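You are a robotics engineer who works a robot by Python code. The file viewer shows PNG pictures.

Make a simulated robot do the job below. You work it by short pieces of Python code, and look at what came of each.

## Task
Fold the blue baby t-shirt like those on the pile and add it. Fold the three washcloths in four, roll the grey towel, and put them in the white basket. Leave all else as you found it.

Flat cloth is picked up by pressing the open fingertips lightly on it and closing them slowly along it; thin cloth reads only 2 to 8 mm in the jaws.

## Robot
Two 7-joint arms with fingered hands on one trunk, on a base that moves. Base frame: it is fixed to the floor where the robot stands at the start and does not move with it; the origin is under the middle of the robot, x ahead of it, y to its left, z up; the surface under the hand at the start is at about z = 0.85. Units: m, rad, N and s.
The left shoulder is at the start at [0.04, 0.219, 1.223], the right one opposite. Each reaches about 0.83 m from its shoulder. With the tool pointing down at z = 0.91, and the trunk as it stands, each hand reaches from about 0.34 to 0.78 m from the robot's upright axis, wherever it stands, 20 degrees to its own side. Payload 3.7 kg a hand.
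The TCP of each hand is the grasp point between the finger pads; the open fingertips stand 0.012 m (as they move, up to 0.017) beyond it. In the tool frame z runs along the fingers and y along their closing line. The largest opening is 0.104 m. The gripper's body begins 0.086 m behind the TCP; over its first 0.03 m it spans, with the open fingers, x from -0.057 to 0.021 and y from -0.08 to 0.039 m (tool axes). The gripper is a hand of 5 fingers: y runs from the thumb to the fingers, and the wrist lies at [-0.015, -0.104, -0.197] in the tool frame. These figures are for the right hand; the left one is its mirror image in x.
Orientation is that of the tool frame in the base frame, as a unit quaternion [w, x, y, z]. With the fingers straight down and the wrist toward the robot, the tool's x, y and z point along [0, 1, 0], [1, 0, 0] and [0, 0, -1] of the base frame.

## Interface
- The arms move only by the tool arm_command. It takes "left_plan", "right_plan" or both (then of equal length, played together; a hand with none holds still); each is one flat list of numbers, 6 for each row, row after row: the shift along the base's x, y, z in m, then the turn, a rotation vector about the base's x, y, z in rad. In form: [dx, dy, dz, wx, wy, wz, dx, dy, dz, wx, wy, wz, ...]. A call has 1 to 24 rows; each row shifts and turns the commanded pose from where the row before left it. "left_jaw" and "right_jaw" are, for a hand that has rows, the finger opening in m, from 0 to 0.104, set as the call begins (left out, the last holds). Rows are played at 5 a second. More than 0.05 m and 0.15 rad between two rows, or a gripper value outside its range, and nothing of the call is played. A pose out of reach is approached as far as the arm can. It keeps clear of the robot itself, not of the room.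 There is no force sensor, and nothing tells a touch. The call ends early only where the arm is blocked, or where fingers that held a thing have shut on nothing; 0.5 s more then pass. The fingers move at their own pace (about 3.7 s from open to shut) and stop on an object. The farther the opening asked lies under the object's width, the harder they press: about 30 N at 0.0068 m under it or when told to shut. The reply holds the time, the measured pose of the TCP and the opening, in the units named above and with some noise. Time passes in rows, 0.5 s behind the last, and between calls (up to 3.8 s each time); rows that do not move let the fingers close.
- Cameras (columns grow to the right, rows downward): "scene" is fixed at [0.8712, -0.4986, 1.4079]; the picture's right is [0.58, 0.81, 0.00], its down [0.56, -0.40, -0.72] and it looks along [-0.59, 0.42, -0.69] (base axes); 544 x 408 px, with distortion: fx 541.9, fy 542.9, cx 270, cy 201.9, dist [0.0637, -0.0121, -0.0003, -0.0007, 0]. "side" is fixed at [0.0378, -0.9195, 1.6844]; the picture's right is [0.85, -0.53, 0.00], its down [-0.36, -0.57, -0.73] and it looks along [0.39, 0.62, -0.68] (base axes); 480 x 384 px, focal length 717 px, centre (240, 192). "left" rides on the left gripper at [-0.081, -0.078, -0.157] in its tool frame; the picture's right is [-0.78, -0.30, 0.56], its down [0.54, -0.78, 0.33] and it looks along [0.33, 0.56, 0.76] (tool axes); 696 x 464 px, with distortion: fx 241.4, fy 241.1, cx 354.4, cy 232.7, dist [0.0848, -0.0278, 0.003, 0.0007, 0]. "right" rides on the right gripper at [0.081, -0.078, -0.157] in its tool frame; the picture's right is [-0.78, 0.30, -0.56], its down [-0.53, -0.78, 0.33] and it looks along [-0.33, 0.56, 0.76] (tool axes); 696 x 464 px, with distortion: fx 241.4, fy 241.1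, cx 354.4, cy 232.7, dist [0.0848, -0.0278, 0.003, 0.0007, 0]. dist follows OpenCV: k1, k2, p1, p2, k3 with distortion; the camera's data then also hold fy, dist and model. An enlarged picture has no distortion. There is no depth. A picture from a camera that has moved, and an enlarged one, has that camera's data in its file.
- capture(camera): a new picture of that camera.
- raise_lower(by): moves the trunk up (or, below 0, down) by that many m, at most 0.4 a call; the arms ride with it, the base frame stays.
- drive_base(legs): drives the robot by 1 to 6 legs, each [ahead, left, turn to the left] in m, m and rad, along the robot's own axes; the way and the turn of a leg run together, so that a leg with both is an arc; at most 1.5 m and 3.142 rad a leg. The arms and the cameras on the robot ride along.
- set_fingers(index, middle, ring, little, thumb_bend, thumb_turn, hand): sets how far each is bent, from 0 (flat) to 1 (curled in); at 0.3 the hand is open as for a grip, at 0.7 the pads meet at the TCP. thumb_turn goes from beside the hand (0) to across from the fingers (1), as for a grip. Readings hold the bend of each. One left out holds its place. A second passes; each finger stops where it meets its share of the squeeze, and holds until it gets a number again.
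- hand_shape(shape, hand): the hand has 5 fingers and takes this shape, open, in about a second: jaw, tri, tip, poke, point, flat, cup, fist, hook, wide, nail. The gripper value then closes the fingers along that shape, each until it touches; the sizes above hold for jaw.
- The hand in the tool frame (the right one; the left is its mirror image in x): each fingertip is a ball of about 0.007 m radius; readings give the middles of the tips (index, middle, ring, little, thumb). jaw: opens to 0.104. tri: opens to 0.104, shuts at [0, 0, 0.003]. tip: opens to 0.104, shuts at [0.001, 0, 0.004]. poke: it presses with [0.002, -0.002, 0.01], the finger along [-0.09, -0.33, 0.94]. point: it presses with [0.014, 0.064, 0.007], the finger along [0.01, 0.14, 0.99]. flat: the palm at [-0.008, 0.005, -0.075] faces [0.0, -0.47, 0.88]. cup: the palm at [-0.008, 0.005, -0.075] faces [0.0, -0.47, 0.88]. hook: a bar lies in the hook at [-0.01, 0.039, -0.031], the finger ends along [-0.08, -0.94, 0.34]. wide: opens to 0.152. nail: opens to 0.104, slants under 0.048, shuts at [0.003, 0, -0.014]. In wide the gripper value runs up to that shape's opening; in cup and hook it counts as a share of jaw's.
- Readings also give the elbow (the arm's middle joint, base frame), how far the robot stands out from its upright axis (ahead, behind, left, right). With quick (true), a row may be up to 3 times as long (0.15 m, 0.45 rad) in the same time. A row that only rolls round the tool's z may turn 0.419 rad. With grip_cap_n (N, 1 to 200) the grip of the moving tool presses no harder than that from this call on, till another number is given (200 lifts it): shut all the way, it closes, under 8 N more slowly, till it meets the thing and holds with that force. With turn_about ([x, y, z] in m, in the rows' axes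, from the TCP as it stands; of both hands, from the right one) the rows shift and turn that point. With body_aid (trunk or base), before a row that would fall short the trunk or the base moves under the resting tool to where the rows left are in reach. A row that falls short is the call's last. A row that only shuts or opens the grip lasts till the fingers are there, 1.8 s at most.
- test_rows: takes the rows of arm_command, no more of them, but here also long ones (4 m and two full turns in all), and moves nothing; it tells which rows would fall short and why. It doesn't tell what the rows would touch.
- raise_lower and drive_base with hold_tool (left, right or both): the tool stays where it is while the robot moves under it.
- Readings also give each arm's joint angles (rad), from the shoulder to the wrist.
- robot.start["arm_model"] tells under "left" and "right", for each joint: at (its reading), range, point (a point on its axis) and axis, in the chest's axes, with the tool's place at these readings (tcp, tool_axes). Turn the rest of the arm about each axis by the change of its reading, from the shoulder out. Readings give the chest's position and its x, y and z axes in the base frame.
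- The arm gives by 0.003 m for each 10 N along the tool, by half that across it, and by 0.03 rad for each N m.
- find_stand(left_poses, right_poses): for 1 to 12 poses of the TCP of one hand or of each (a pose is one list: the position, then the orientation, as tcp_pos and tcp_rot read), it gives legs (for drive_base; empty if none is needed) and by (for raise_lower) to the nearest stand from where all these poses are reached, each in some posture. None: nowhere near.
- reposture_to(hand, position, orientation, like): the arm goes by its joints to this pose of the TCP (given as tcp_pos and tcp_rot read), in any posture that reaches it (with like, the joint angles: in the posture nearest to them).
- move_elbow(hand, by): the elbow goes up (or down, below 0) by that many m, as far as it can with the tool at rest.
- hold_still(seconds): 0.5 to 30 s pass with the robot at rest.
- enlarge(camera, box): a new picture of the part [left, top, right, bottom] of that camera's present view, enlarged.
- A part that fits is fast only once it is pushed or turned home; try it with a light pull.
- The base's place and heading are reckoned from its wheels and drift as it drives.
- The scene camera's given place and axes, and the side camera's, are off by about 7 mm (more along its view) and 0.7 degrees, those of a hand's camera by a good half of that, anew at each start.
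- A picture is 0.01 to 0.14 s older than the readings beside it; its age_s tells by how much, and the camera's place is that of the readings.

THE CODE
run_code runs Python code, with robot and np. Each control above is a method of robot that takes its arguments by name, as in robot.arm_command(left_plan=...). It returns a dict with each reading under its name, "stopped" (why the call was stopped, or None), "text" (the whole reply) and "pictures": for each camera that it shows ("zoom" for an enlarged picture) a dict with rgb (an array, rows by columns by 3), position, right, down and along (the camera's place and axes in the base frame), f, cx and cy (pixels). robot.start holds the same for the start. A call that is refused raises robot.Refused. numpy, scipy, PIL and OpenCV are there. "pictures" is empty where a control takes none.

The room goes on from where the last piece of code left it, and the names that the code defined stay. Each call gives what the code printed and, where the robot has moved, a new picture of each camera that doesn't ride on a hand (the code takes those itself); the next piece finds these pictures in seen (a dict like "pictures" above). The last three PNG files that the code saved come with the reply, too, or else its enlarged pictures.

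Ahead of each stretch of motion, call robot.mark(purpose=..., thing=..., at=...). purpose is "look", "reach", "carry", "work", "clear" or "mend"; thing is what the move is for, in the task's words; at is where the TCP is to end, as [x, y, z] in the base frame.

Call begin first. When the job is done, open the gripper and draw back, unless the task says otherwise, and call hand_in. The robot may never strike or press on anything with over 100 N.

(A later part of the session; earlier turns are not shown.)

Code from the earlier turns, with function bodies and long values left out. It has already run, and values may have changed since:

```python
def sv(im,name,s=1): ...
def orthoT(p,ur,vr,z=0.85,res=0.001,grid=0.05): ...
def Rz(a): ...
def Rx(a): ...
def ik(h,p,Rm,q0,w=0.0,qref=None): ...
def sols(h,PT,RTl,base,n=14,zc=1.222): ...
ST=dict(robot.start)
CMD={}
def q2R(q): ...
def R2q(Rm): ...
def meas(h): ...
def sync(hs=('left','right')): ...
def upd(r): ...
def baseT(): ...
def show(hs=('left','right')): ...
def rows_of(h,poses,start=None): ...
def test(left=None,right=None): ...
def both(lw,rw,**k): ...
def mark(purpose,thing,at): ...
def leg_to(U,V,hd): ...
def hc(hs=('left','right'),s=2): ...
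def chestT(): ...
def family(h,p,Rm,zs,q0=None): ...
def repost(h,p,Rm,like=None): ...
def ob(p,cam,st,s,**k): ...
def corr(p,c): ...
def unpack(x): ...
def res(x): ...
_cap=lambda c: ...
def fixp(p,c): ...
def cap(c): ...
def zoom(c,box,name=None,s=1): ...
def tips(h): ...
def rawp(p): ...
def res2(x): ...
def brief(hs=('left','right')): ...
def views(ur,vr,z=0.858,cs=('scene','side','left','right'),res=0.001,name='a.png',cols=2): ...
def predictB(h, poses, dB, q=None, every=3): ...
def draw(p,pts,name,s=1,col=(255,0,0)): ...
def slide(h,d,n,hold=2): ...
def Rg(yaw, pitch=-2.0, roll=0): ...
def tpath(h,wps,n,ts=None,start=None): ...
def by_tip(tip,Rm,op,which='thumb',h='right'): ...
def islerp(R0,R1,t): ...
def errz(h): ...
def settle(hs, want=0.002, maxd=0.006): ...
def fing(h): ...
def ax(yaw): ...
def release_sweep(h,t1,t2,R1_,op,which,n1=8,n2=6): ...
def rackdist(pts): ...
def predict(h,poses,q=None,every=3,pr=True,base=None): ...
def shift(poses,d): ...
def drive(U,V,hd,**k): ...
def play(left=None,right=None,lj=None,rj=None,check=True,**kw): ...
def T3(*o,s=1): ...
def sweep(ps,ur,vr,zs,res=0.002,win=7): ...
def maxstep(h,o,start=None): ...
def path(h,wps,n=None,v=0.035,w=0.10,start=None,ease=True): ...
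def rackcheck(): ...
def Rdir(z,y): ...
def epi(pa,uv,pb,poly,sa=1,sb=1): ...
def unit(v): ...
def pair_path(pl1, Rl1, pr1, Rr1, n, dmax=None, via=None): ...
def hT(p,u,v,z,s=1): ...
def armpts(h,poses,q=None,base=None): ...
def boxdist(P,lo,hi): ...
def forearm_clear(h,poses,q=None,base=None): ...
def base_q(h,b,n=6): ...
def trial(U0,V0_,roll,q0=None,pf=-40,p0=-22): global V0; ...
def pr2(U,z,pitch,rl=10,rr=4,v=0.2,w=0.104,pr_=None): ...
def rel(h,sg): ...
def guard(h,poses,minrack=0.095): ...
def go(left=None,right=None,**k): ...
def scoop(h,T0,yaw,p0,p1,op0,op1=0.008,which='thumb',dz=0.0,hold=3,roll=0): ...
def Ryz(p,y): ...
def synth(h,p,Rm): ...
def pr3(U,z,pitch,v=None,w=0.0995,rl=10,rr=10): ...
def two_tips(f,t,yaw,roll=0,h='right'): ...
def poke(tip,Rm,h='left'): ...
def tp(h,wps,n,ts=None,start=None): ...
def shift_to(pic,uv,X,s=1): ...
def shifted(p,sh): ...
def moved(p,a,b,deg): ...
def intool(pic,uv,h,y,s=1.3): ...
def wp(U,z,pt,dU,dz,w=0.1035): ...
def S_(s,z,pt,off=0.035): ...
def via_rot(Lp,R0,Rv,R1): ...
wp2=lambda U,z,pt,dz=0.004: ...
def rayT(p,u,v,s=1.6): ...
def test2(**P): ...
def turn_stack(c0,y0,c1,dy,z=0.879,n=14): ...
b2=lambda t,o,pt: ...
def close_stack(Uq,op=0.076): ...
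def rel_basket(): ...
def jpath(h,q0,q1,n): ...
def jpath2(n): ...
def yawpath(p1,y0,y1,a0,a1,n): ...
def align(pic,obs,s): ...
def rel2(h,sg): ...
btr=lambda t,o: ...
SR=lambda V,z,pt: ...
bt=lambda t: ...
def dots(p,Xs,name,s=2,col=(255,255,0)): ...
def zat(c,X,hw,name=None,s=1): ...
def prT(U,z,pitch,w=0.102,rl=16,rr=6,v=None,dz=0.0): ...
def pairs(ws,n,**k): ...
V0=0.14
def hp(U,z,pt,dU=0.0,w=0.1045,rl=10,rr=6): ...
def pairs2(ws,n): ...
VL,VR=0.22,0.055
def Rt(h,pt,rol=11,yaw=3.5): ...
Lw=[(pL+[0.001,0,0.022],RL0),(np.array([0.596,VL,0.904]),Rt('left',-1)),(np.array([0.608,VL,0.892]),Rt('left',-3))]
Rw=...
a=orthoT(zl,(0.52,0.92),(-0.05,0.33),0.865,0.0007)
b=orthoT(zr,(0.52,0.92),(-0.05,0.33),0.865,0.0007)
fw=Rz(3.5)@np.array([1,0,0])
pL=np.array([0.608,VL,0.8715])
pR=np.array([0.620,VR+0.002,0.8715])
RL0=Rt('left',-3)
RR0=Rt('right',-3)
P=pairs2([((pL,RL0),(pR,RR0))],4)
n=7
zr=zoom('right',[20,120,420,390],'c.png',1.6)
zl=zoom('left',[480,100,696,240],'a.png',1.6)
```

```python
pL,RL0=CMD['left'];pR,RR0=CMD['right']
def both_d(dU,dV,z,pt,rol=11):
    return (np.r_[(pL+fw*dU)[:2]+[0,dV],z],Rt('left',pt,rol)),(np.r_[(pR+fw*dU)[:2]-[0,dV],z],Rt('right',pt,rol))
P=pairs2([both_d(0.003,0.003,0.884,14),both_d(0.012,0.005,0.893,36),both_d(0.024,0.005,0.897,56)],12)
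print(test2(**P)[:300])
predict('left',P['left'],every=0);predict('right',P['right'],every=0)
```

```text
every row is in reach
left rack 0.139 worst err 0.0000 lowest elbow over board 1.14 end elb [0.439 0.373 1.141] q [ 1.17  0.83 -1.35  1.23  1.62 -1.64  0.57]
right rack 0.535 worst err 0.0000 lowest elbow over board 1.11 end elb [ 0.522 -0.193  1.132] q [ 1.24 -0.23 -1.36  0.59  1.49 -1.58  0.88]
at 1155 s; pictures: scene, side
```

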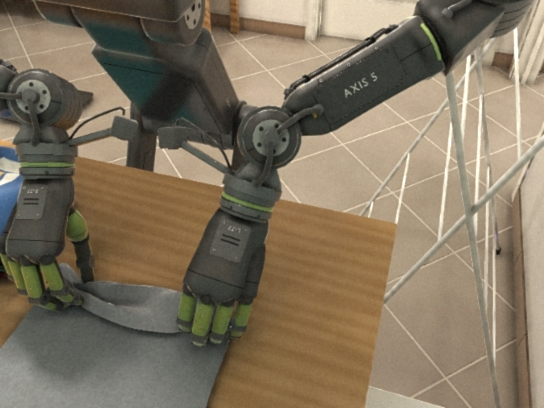

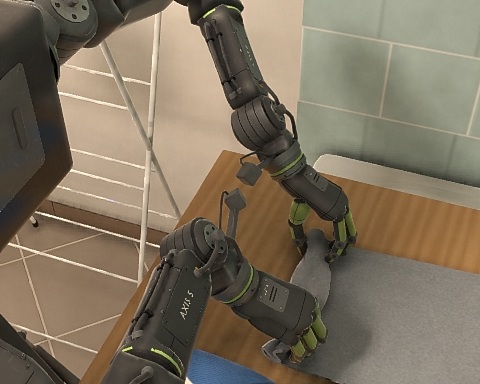

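```python
P=pairs2([both_d(0.003,0.003,0.885,14),both_d(0.012,0.005,0.895,36),both_d(0.024,0.005,0.900,56)],12)
mark('work','grey towel',[0.624,V0,0.90])
go(**P)
brief()
zs=zoom('side',[240,200,400,384],'b.png',1.6)
zl=cap('left');zr=cap('right');zc=zoom('scene',[0,230,280,408],'c.png',1.6)
sv(zl['rgb'],'a.png',1.6)
```

```text
left rack 0.139 pile 0.339 board 0.211 end elb [0.44 0.37 1.14] q [ 1.18  0.83 -1.35  1.24  1.62 -1.64  0.57]
right rack 0.535 pile 0.142 board 0.211 end elb [ 0.52 -0.19  1.13] q [ 1.24 -0.23 -1.36  0.6   1.49 -1.59  0.89]
left cmd [0.618, 0.2256, 0.9] err [-0.2 -1.1  1.2] rot [ 0.1 -0.3  0.1] open 0.0579 tipz [0.8696, 0.8678, 0.8684, 0.8715, 0.9304] [0.47, 0.48, 0.47, 0.47, 0.49, 1.0]
right cmd [0.63, 0.0526, 0.9] err [ 2.  -0.9  2.8] rot [ 0.1 -0.5 -0.1] open 0.0579 tipz [0.8705, 0.8717, 0.8694, 0.8725, 0.9321] [0.47, 0.5, 0.48, 0.47, 0.48, 1.0]
at 1158 s; pictures: scene, side, b.png, c.png, a.png
```

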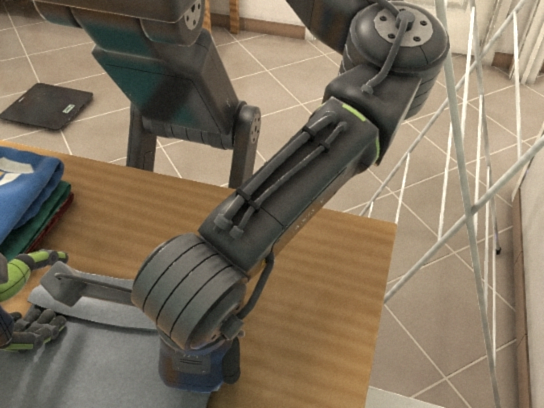

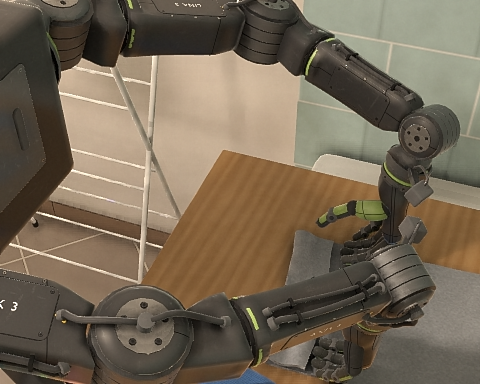

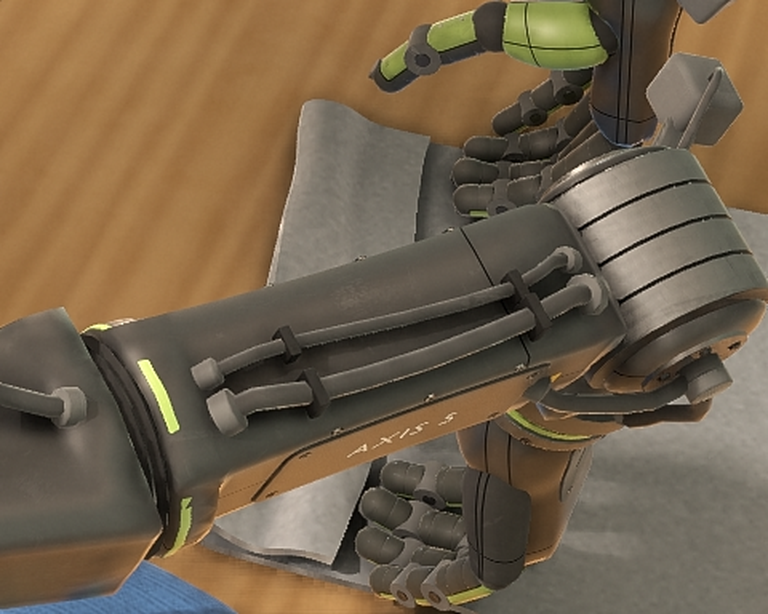

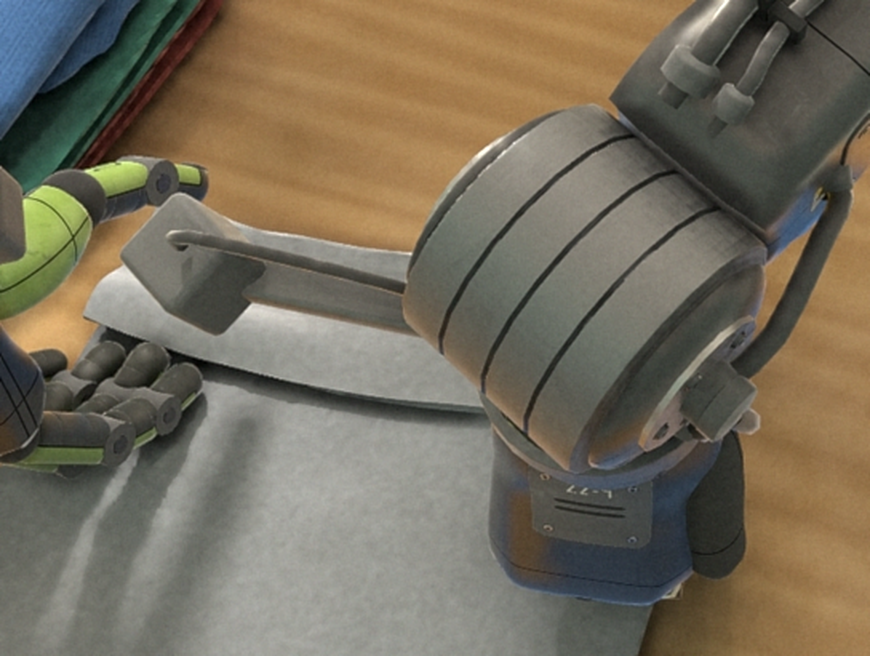

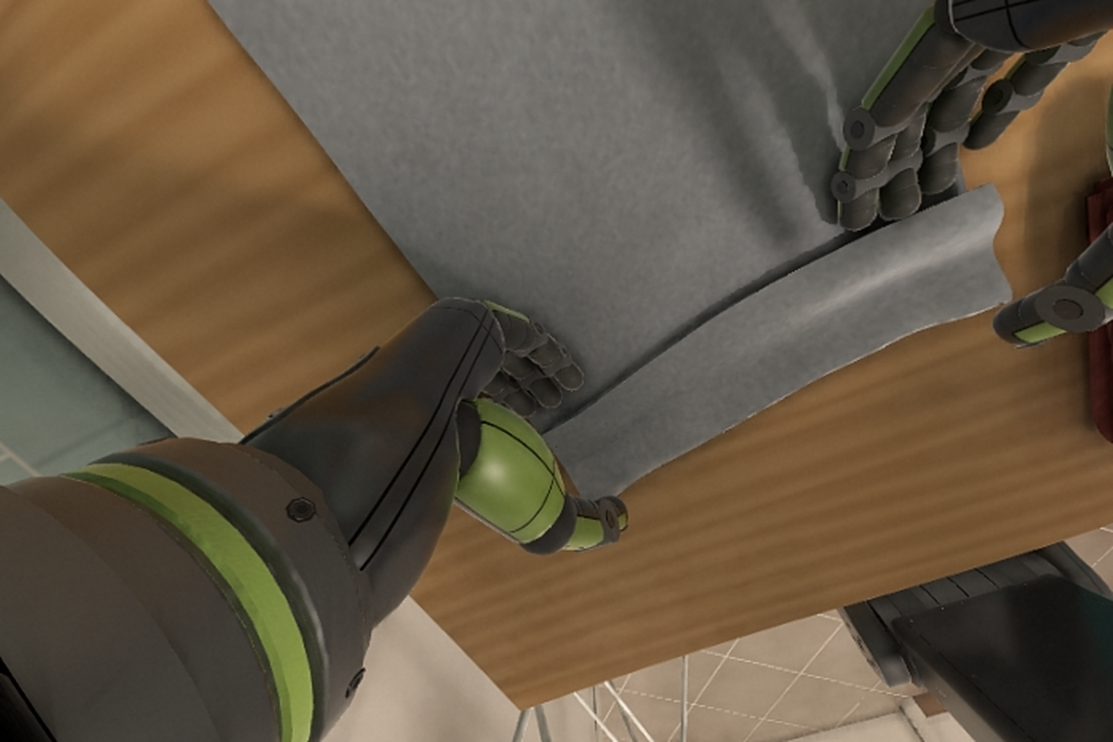

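```python
pL,RL0=CMD['left'];pR,RR0=CMD['right']
Lw=[(pL+[0.002,0,0.016],Rt('left',52)),(np.array([0.618,0.215,0.915]),Rt('left',25,13)),(np.array([0.604,0.21,0.895]),Rt('left',2,15))]
Rw=[(pR+[0.002,0,0.016],Rt('right',52)),(np.array([0.628,0.06,0.915]),Rt('right',25,13)),(np.array([0.614,0.065,0.895]),Rt('right',2,15))]
P=pairs2(list(zip(Lw,Rw)),14)
print(test2(**P)[:300])
mark('mend','grey towel',[0.61,V0,0.875])
go(left=P['left'][:4],right=P['right'][:4])
go(left=P['left'][4:],right=P['right'][4:],lj=0.085,rj=0.085)
brief()
zs=zoom('side',[240,200,400,384],'b.png',1.6)
zl=cap('left');zr=cap('right');zc=zoom('scene',[0,230,280,408],'c.png',1.6)
a=orthoT(zl,(0.52,0.92),(-0.05,0.33),0.865,0.0007);b=orthoT(zr,(0.52,0.92),(-0.05,0.33),0.865,0.0007)
sv(np.hstack([a,b]),'a.png')
```

```text
every row is in reach
left rack 0.204 pile 0.380 board 0.244 end elb [0.44 0.38 1.15] q [ 1.2   0.86 -1.34  1.3   1.62 -1.64  0.6 ]
right rack 0.608 pile 0.188 board 0.244 end elb [ 0.53 -0.21  1.15] q [ 1.3  -0.18 -1.47  0.71  1.6  -1.54  0.96]
left rack 0.141 pile 0.352 board 0.232 end elb [0.29 0.46 1.17] q [ 0.87  1.36 -1.32  2.14  0.75 -0.75  1.21]
right rack 0.544 pile 0.162 board 0.232 end elb [ 0.54 -0.3   1.13] q [ 1.27  0.09 -1.73  1.74  0.59 -1.29  1.87]
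left cmd [0.604, 0.21, 0.895] err [-0.8 -0.9 -0. ] rot [ 0.1 -0.1  0.1] open 0.0855 tipz [0.8912, 0.8866, 0.8868, 0.8977, 0.8937] [0.37, 0.37, 0.37, 0.38, 0.37, 0.98]
right cmd [0.614, 0.065, 0.895] err [ 0.  -1.8 -0.4] rot [ 0.1 -0.3  0.1] open 0.0846 tipz [0.8916, 0.886, 0.8862, 0.8971, 0.8927] [0.37, 0.38, 0.38, 0.39, 0.38, 0.98]
at 1162 s; pictures: scene, side, b.png, c.png, a.png
```

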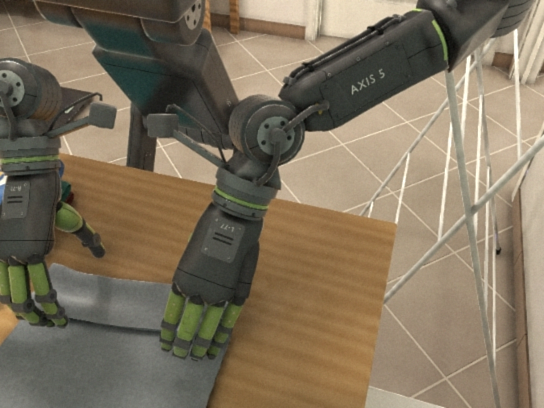

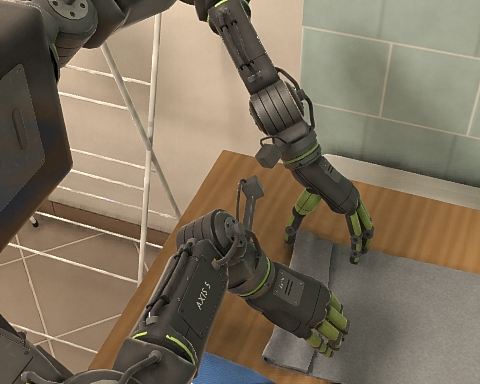

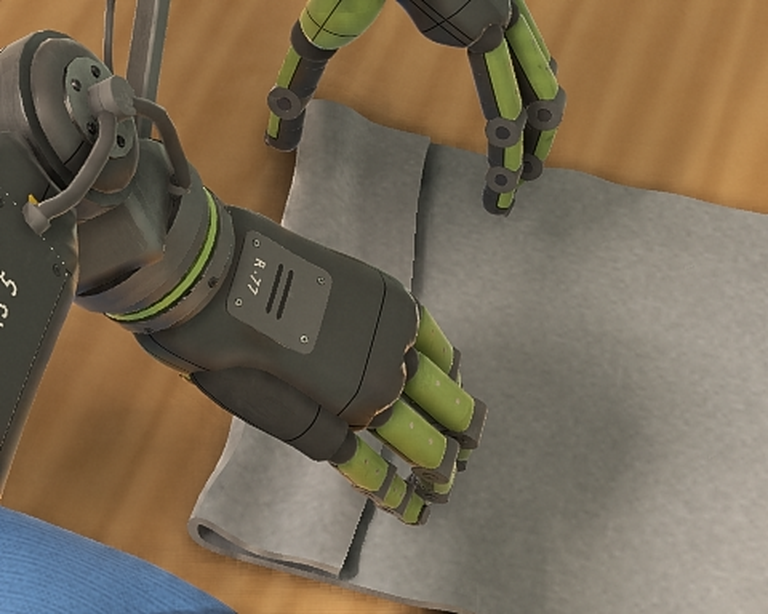

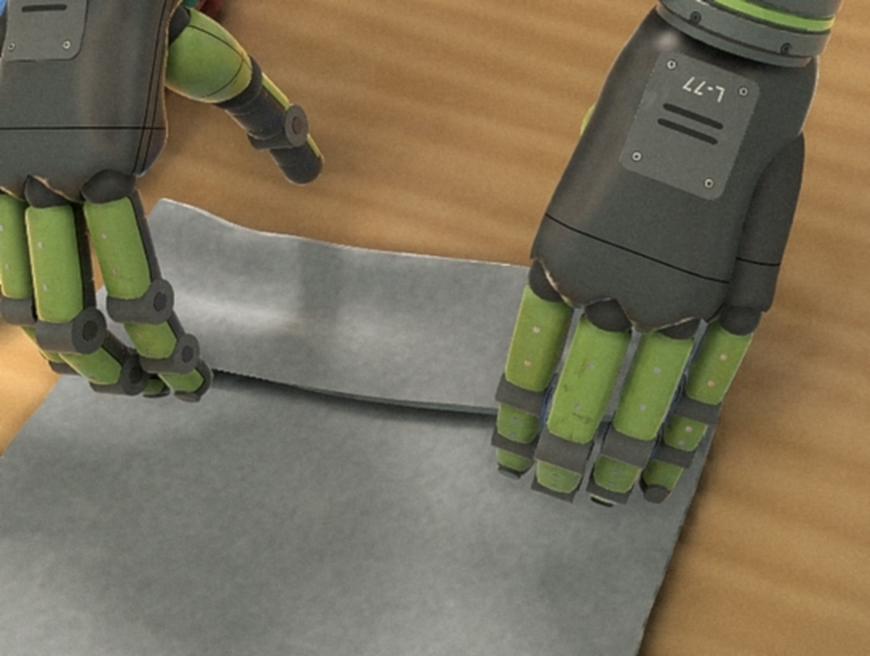

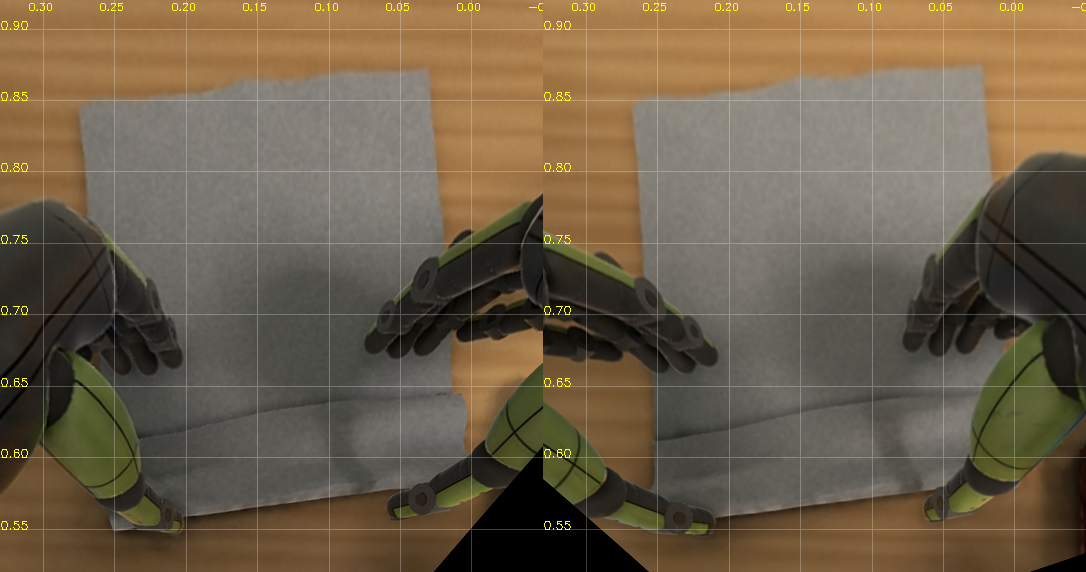

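```python
YW=5.0;fw=Rz(YW)@np.array([1,0,0])
RL1=Rg(YW+2,0,-14);RR1=Rg(YW-1,0,14)
def tipat(h,Rm,X,k=1):
    off=np.array(ST[h+'_fingertips'][k]);return (np.array(X,float)-Rm@off,Rm)
XL=np.array([0.632,0.213,0.8705]);XR=np.array([0.657,0.062,0.8705])
Lw=[tipat('left',RL1,XL+[0.002,0,0.003]),tipat('left',RL1,XL-0.02*fw),tipat('left',RL1,XL-0.056*fw)]
Rw=[tipat('right',RR1,XR+[0.002,0,0.003]),tipat('right',RR1,XR-0.02*fw),tipat('right',RR1,XR-0.056*fw)]
print(Lw[0][0],Rw[0][0],Lw[-1][0],Rw[-1][0])
for h,w in(('left',Lw),('right',Rw)): print((w[-1][0]+np.array(ST[h+'_fingertips'])@w[-1][1].T).round(4), w[-1][0]+w[-1][1]@np.array([0.081*(1 if h=='right' else -1),-0.078,-0.157]))
P=pairs2(list(zip(Lw,Rw)),14)
print(test2(**P)[:300])
predict('left',P['left'],every=0);predict('right',P['right'],every=0)
print(CMD['left'][0]+CMD['left'][1]@np.array([-0.081,-0.078,-0.157]),CMD['right'][0]+CMD['right'][1]@np.array([0.081,-0.078,-0.157]))
```

```text
[0.587 0.197 0.88 ] [0.61  0.069 0.88 ] [0.529 0.192 0.877] [0.552 0.064 0.877]
[[0.579 0.192 0.875]
 [0.576 0.208 0.871]
 [0.576 0.225 0.871]
 [0.573 0.244 0.882]
 [0.48  0.186 0.874]] [0.457 0.142 1.049]
[[0.602 0.073 0.876]
 [0.601 0.057 0.871]
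 [0.604 0.041 0.871]
 [0.605 0.023 0.882]
 [0.502 0.061 0.874]] [0.472 0.099 1.049]
every row is in reach
left rack 0.122 worst err 0.0000 lowest elbow over board 9.00 end elb [0.264 0.463 1.181] q [ 0.66  1.45 -1.34  2.38  0.28 -0.83  1.61]
right rack 0.502 worst err 0.0000 lowest elbow over board 1.12 end elb [ 0.534 -0.282  1.124] q [ 1.26  0.05 -1.85  1.88  0.48 -1.42  2.05]
[0.535 0.168 1.07 ] [0.54  0.098 1.07 ]
at 1162 s; pictures: scene, side
```

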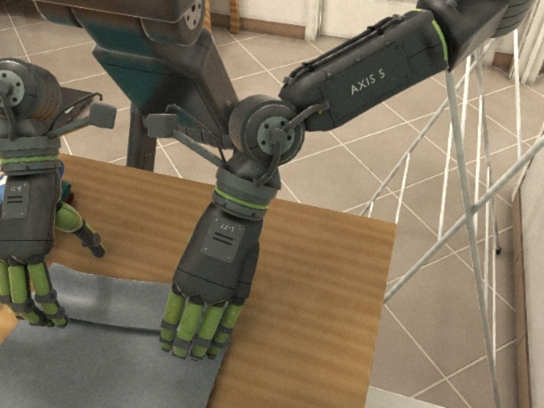

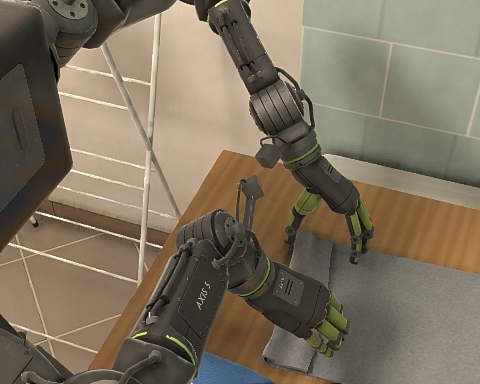

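```python
RL1=Rg(YW,0,-14);RR1=Rg(YW,0,14)
XL=np.array([0.632,0.222,0.870]);XR=np.array([0.657,0.057,0.870])
Lw=[tipat('left',RL1,XL+[0.002,0,0.002]),tipat('left',RL1,XL-0.015*fw),tipat('left',RL1,XL-0.038*fw)]
Rw=[tipat('right',RR1,XR+[0.002,0,0.002]),tipat('right',RR1,XR-0.015*fw),tipat('right',RR1,XR-0.038*fw)]
for h,w in(('left',Lw),('right',Rw)): print(w[-1][0]+w[-1][1]@np.array([0.081*(1 if h=='right' else -1),-0.078,-0.157]))
P=pairs2(list(zip(Lw,Rw)),12)
mark('work','grey towel',[0.55,V0,0.877])
go(**P)
brief()
zs=zoom('side',[240,200,400,384],'b.png',1.6)
zl=cap('left');zr=cap('right');zc=zoom('scene',[0,230,280,408],'c.png',1.6)
a=orthoT(zl,(0.48,0.92),(-0.05,0.33),0.865,0.0007);b=orthoT(zr,(0.48,0.92),(-0.05,0.33),0.865,0.0007)
sv(np.hstack([a,b]),'a.png')
```

```text
[0.472 0.157 1.049]
[0.489 0.093 1.049]
left rack 0.123 pile 0.332 board 0.211 end elb [0.27 0.46 1.18] q [ 0.69  1.45 -1.34  2.31  0.38 -0.75  1.5 ]
right rack 0.519 pile 0.141 board 0.212 end elb [ 0.54 -0.29  1.13] q [ 1.27  0.08 -1.84  1.85  0.49 -1.35  2.  ]
left cmd [0.5465, 0.2044, 0.8766] err [-1.5 -0.7  0.6] rot [ 0.2  0.1 -0.1] open 0.0858 tipz [0.8749, 0.8706, 0.8711, 0.8824, 0.8743] [0.37, 0.37, 0.37, 0.38, 0.37, 0.98]
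right cmd [0.5702, 0.0595, 0.8769] err [ 0.2 -1.6  0.5] rot [ 0.  -0.1  0.3] open 0.0846 tipz [0.8758, 0.8705, 0.871, 0.8823, 0.8739] [0.37, 0.37, 0.38, 0.39, 0.38, 0.98]
at 1165 s; pictures: scene, side, b.png, c.png, a.png
```

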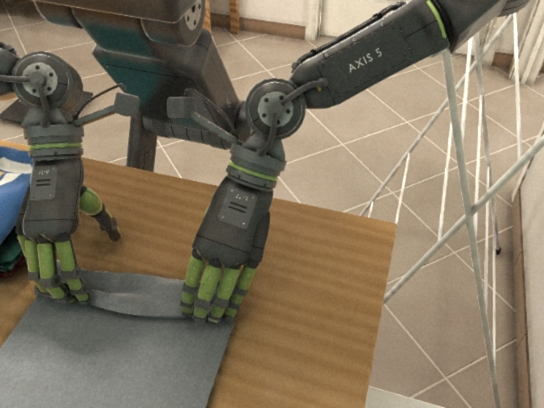

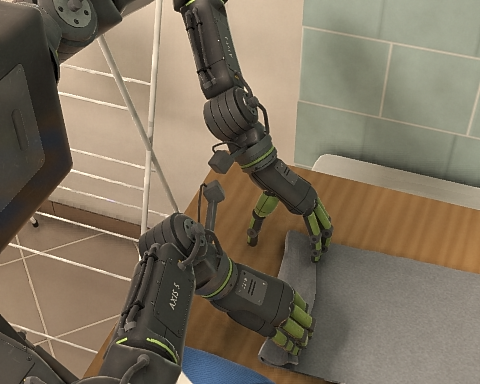

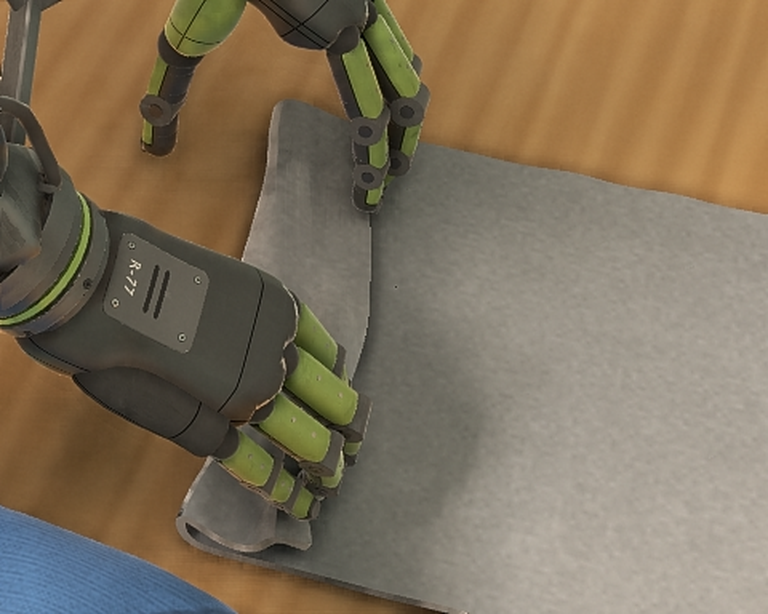

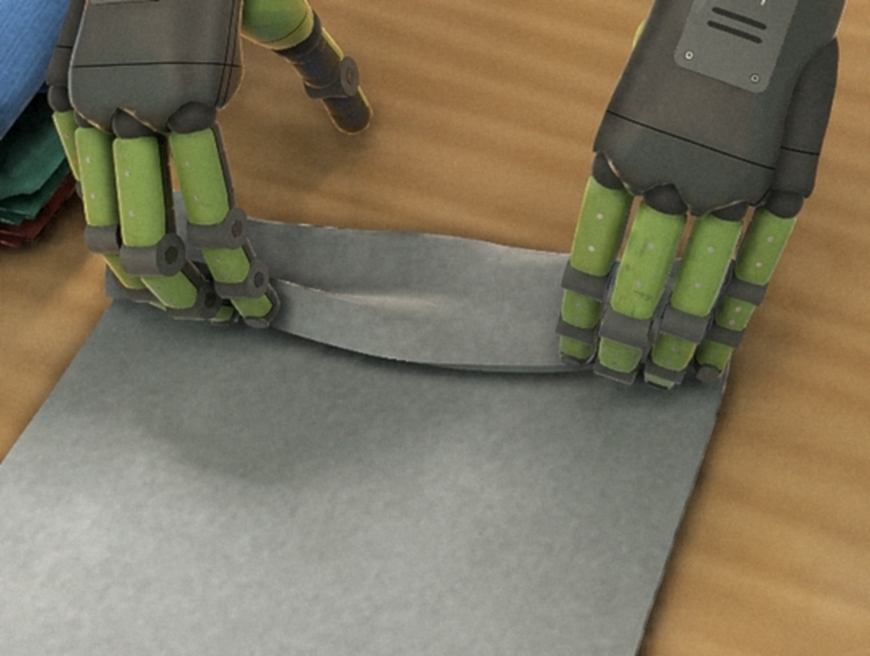

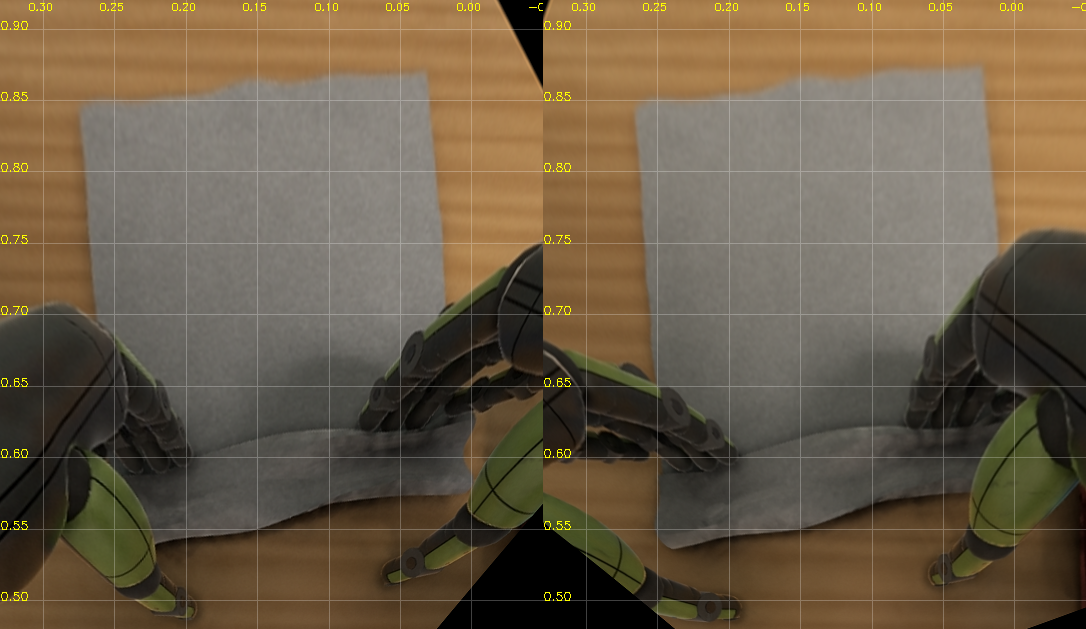

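```python
go(left=slide('left',-0.018*fw,5,0),right=slide('right',-0.022*fw,5,0))
brief()
zs=zoom('side',[230,200,390,384],'b.png',1.6)
zl=cap('left');zr=cap('right');zc=zoom('scene',[0,210,280,390],'c.png',1.6)
a=orthoT(zl,(0.48,0.92),(-0.05,0.33),0.865,0.0007);b=orthoT(zr,(0.48,0.92),(-0.05,0.33),0.865,0.0007)
sv(np.hstack([a,b]),'a.png')
```

```text
left rack 0.117 pile 0.331 board 0.211 end elb [0.26 0.46 1.19] q [ 0.65  1.49 -1.34  2.36  0.31 -0.75  1.56]
right rack 0.506 pile 0.140 board 0.212 end elb [ 0.53 -0.29  1.12] q [ 1.25  0.07 -1.86  1.91  0.47 -1.41  2.04]
left cmd [0.5286, 0.2028, 0.8766] err [-0.8 -0.4  0.5] rot [ 0.2  0.1 -0.1] open 0.0858 tipz [0.8748, 0.8704, 0.871, 0.8823, 0.8742] [0.37, 0.37, 0.37, 0.38, 0.37, 0.98]
right cmd [0.5482, 0.0575, 0.8769] err [ 0.5 -2.5  0.3] rot [ 0.  -0.1  0.3] open 0.0846 tipz [0.8756, 0.8703, 0.8708, 0.8821, 0.8737] [0.37, 0.37, 0.38, 0.39, 0.38, 0.98]
at 1166 s; pictures: scene, side, b.png, c.png, a.png
```

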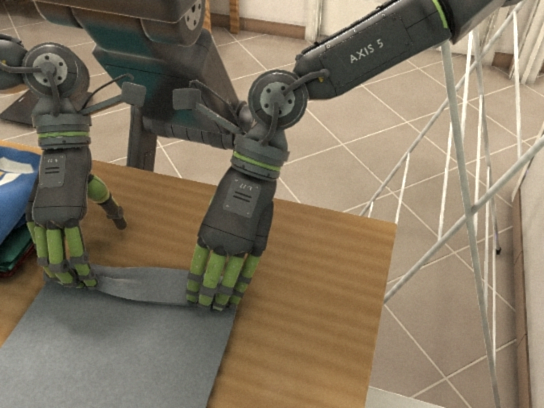

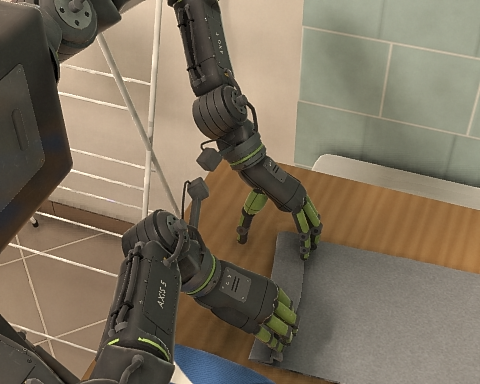

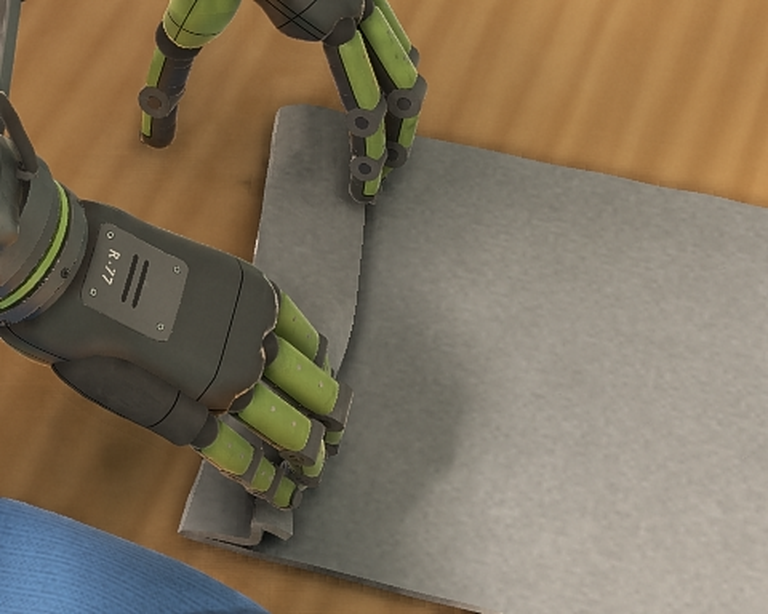

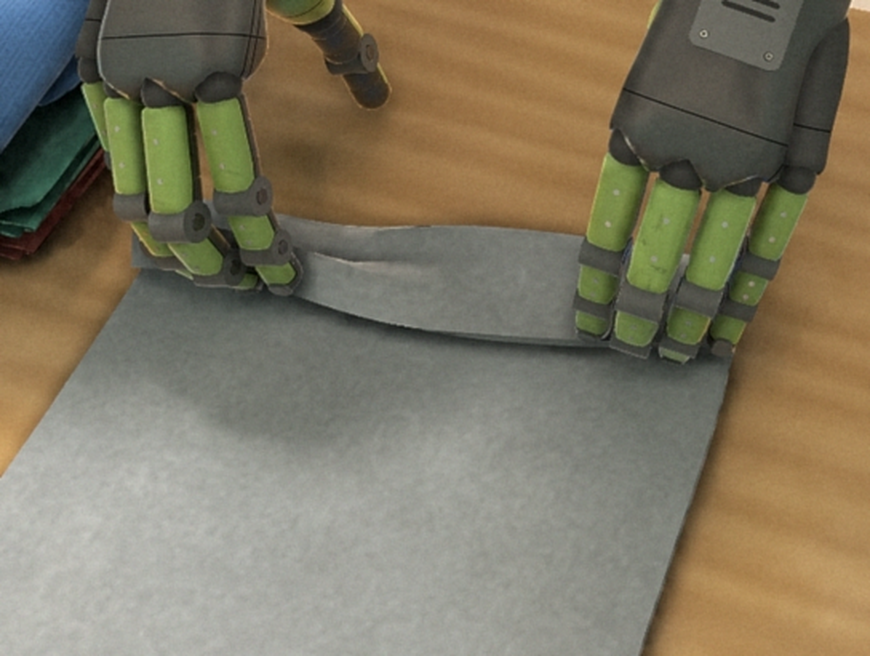

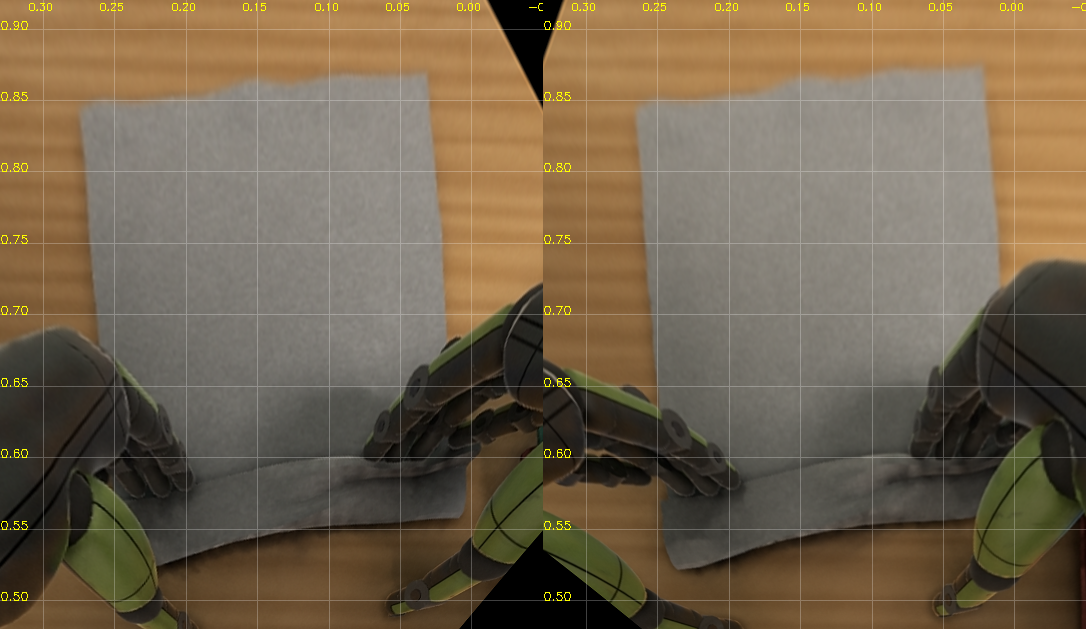

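```python
YW=7.0;fw=Rz(YW)@np.array([1,0,0])
def Rh(h,pt,rol=9): return Rg(YW,pt,-rol if h=='left' else rol)
CL=np.array([0.528,0.214,0]);CR=np.array([0.556,0.046,0])
def thp(h,d,z,pt,op,rol=9): 
    C=CL if h=='left' else CR
    return by_tip(C+d*fw+[0,0,z],Rh(h,pt,rol),op,'thumb',h)
def thb(*a,**k): return thp('left',*a,**k),thp('right',*a,**k)
up=tuple((CMD[h][0]+np.array([0.004,0,0.016]),CMD[h][1]) for h in('left','right'))
ws=[up,thb(-0.016,0.885,-8,0.036),thb(-0.014,0.8635,-10,0.036)]
P=pairs2(ws,12)
ws2=[thb(-0.006,0.863,-13,0.024),thb(0.004,0.863,-18,0.012),thb(0.010,0.8635,-22,0.006)]
Q=dict(left=P['left']+[w[0] for w in ws2],right=P['right']+[w[1] for w in ws2])
print(test2(**Q)[:300])
predict('left',Q['left'],every=0);predict('right',Q['right'],every=0)
for h in Q: print(Q[h][-1][0]+Q[h][-1][1]@np.array([0.081*(1 if h=='right' else -1),-0.078,-0.157]))
```

```text
every row is in reach
left rack 0.115 worst err 0.0000 lowest elbow over board 9.00 end elb [0.257 0.461 1.166] q [ 0.45  1.42 -1.41  2.34 -0.54 -0.95  2.02]
right rack 0.501 worst err 0.0000 lowest elbow over board 1.11 end elb [ 0.529 -0.267  1.113] q [ 1.23 -0.   -2.06  1.89  0.07 -1.6   2.14]
[0.419 0.145 0.996]
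[0.434 0.086 0.996]
at 1166 s; pictures: scene, side
```

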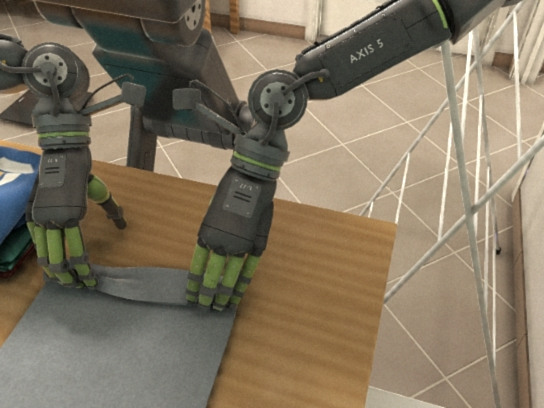

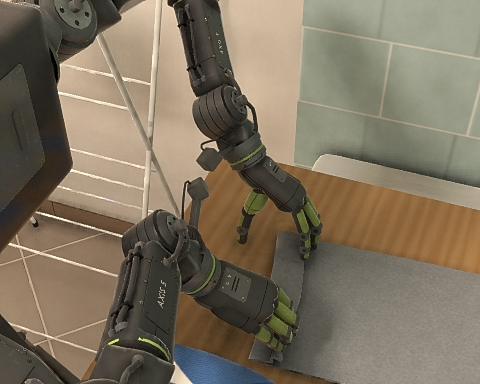

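```python
mark('reach','grey towel',[0.55,0.13,0.872])
P=pairs2([up],2);go(**P)
P=pairs2([thb(-0.020,0.886,-6,0.05),thb(-0.016,0.874,-10,0.036)],9)
go(lj=0.036,rj=0.036,**P)
brief()
zs=zoom('side',[230,200,390,384],'b.png',1.6)
zl=cap('left');zr=cap('right');zc=zoom('scene',[0,210,280,390],'c.png',1.6)
a=orthoT(zl,(0.48,0.72),(-0.05,0.33),0.865,0.0006);b=orthoT(zr,(0.48,0.72),(-0.05,0.33),0.865,0.0006)
sv(np.hstack([a,b]),'a.png')
```

```text
left rack 0.115 pile 0.334 board 0.219 end elb [0.25 0.47 1.2 ] q [ 0.68  1.51 -1.31  2.38  0.4  -0.77  1.51]
right rack 0.505 pile 0.148 board 0.220 end elb [ 0.54 -0.29  1.13] q [ 1.28  0.08 -1.82  1.93  0.5  -1.43  2.02]
left rack 0.116 pile 0.318 board 0.200 end elb [0.25 0.46 1.19] q [ 0.57  1.48 -1.36  2.4  -0.07 -0.88  1.76]
right rack 0.501 pile 0.128 board 0.200 end elb [ 0.54 -0.28  1.13] q [ 1.29  0.04 -1.94  1.93  0.33 -1.51  2.05]
left cmd [0.5365, 0.2155, 0.8813] err [-1.1 -0.2  0.1] rot [0.1 0.1 0. ] open 0.036 tipz [0.882, 0.8804, 0.8824, 0.8917, 0.874] [0.56, 0.56, 0.56, 0.56, 0.56, 1.0]
right cmd [0.5646, 0.0466, 0.8813] err [ 0.1 -2.  -0.4] rot [-0.   0.1  0.1] open 0.0354 tipz [0.8821, 0.88, 0.8811, 0.8911, 0.8733] [0.56, 0.56, 0.56, 0.56, 0.56, 1.0]
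at 1169 s; pictures: scene, side, b.png, c.png, a.png
```

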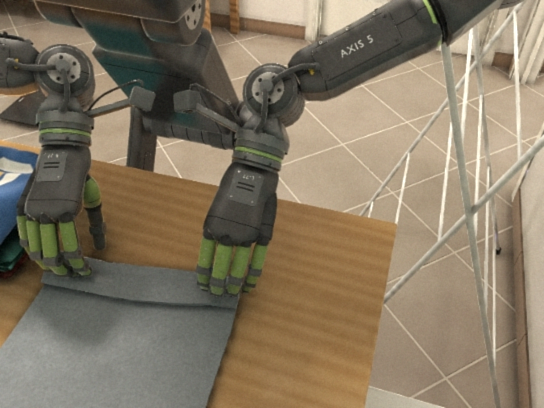

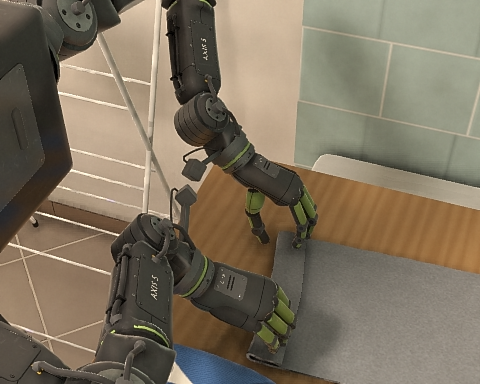

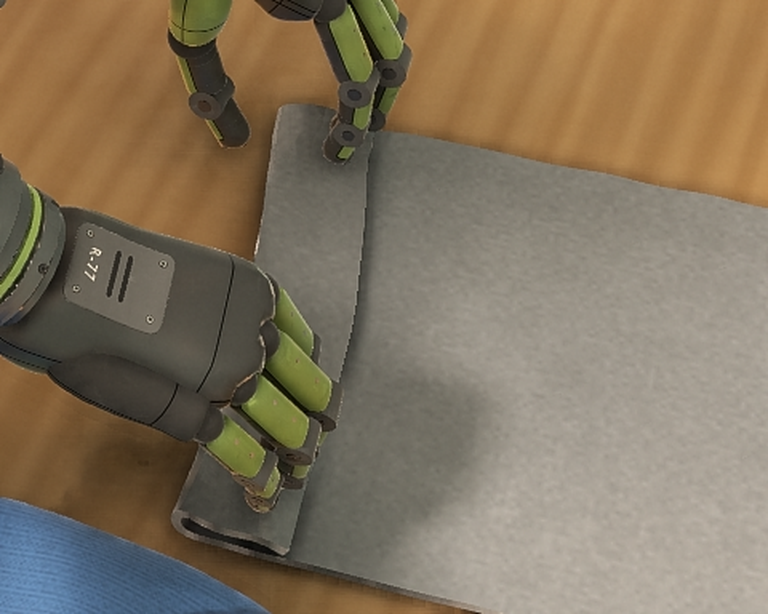

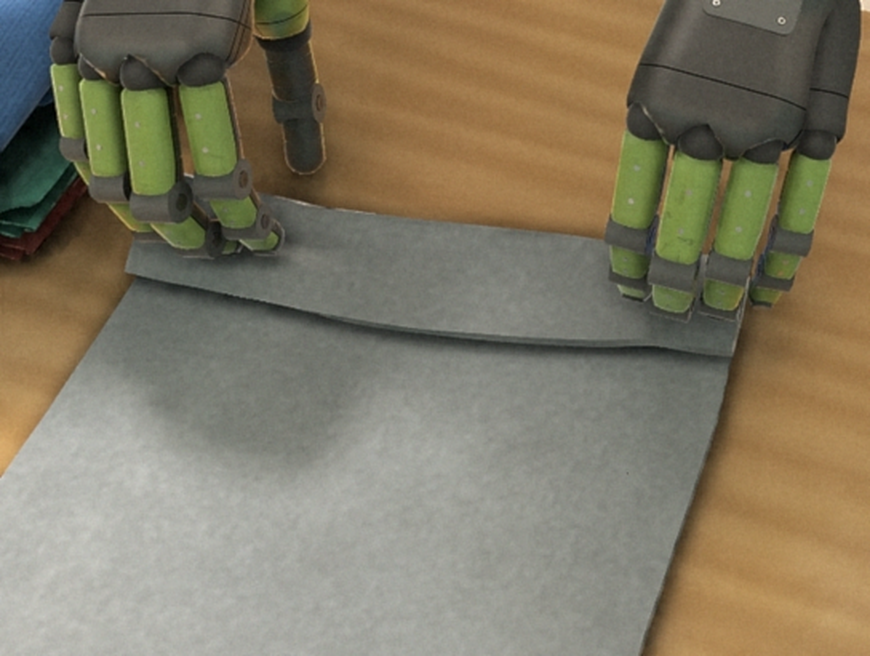

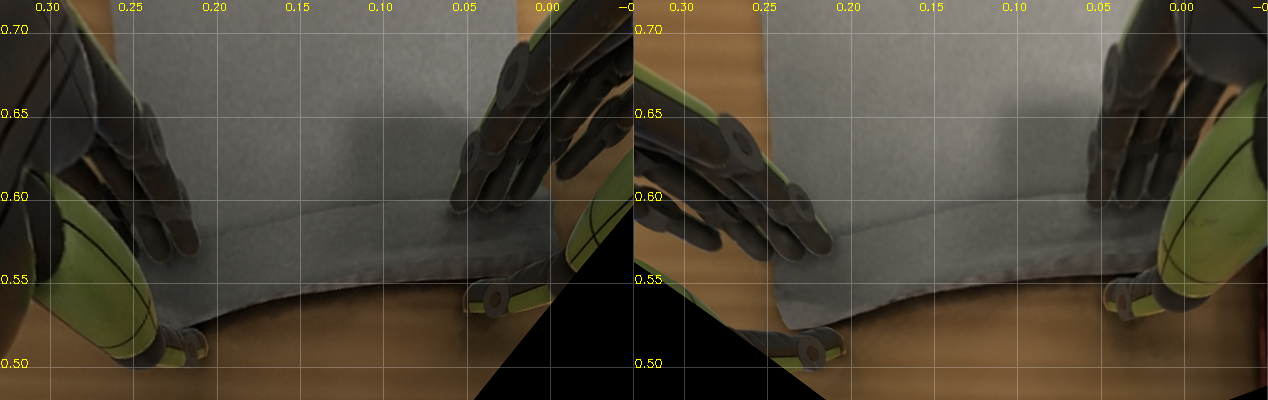

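```python
CL=np.array([0.525,0.214,0]);CR=np.array([0.553,0.046,0])
P=pairs2([thb(-0.012,0.8635,-12,0.036)],3);go(**P)
ops=np.linspace(0.036,0.006,7)[1:];ds=np.linspace(-0.012,0.010,7)[1:];pts=np.linspace(-12,-22,7)[1:]
W=[thb(d_,0.8635,p_,o_) for d_,p_,o_ in zip(ds,pts,ops)];W+=[W[-1]]*2
go(left=[w[0] for w in W],right=[w[1] for w in W],lj=0.0,rj=0.0)
brief()
zs=zoom('side',[230,200,390,384],'b.png',1.6)
zl=cap('left');zr=cap('right');zc=zoom('scene',[0,210,280,390],'c.png',1.6)
sv(zl['rgb'],'a.png',1.6)
```

```text
left rack 0.116 pile 0.313 board 0.185 end elb [0.26 0.46 1.18] q [ 0.53  1.46 -1.38  2.38 -0.18 -0.88  1.82]
right rack 0.502 pile 0.115 board 0.185 end elb [ 0.53 -0.28  1.13] q [ 1.27  0.03 -1.98  1.91  0.28 -1.51  2.08]
left rack 0.116 pile 0.306 board 0.157 end elb [0.26 0.46 1.17] q [ 0.43  1.43 -1.41  2.35 -0.56 -0.96  2.03]
right rack 0.500 pile 0.091 board 0.157 end elb [ 0.53 -0.26  1.12] q [ 1.24 -0.01 -2.07  1.89  0.08 -1.61  2.15]
left cmd [0.5434, 0.2167, 0.8702] err [-1.2 -2.2  2.4] rot [-0.3 -0.3 -0.1] open 0.0 tipz [0.8705, 0.8693, 0.8691, 0.8781, 0.8679] [0.68, 0.7, 0.72, 0.72, 0.7, 1.0]
right cmd [0.5715, 0.0478, 0.8702] err [ 0.4 -2.8  1.3] rot [-0.3 -0.3  0.1] open 0.0 tipz [0.8697, 0.8665, 0.8669, 0.8777, 0.8638] [0.69, 0.7, 0.71, 0.72, 0.7, 1.0]
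at 1172 s; pictures: scene, side, b.png, c.png, a.png
```

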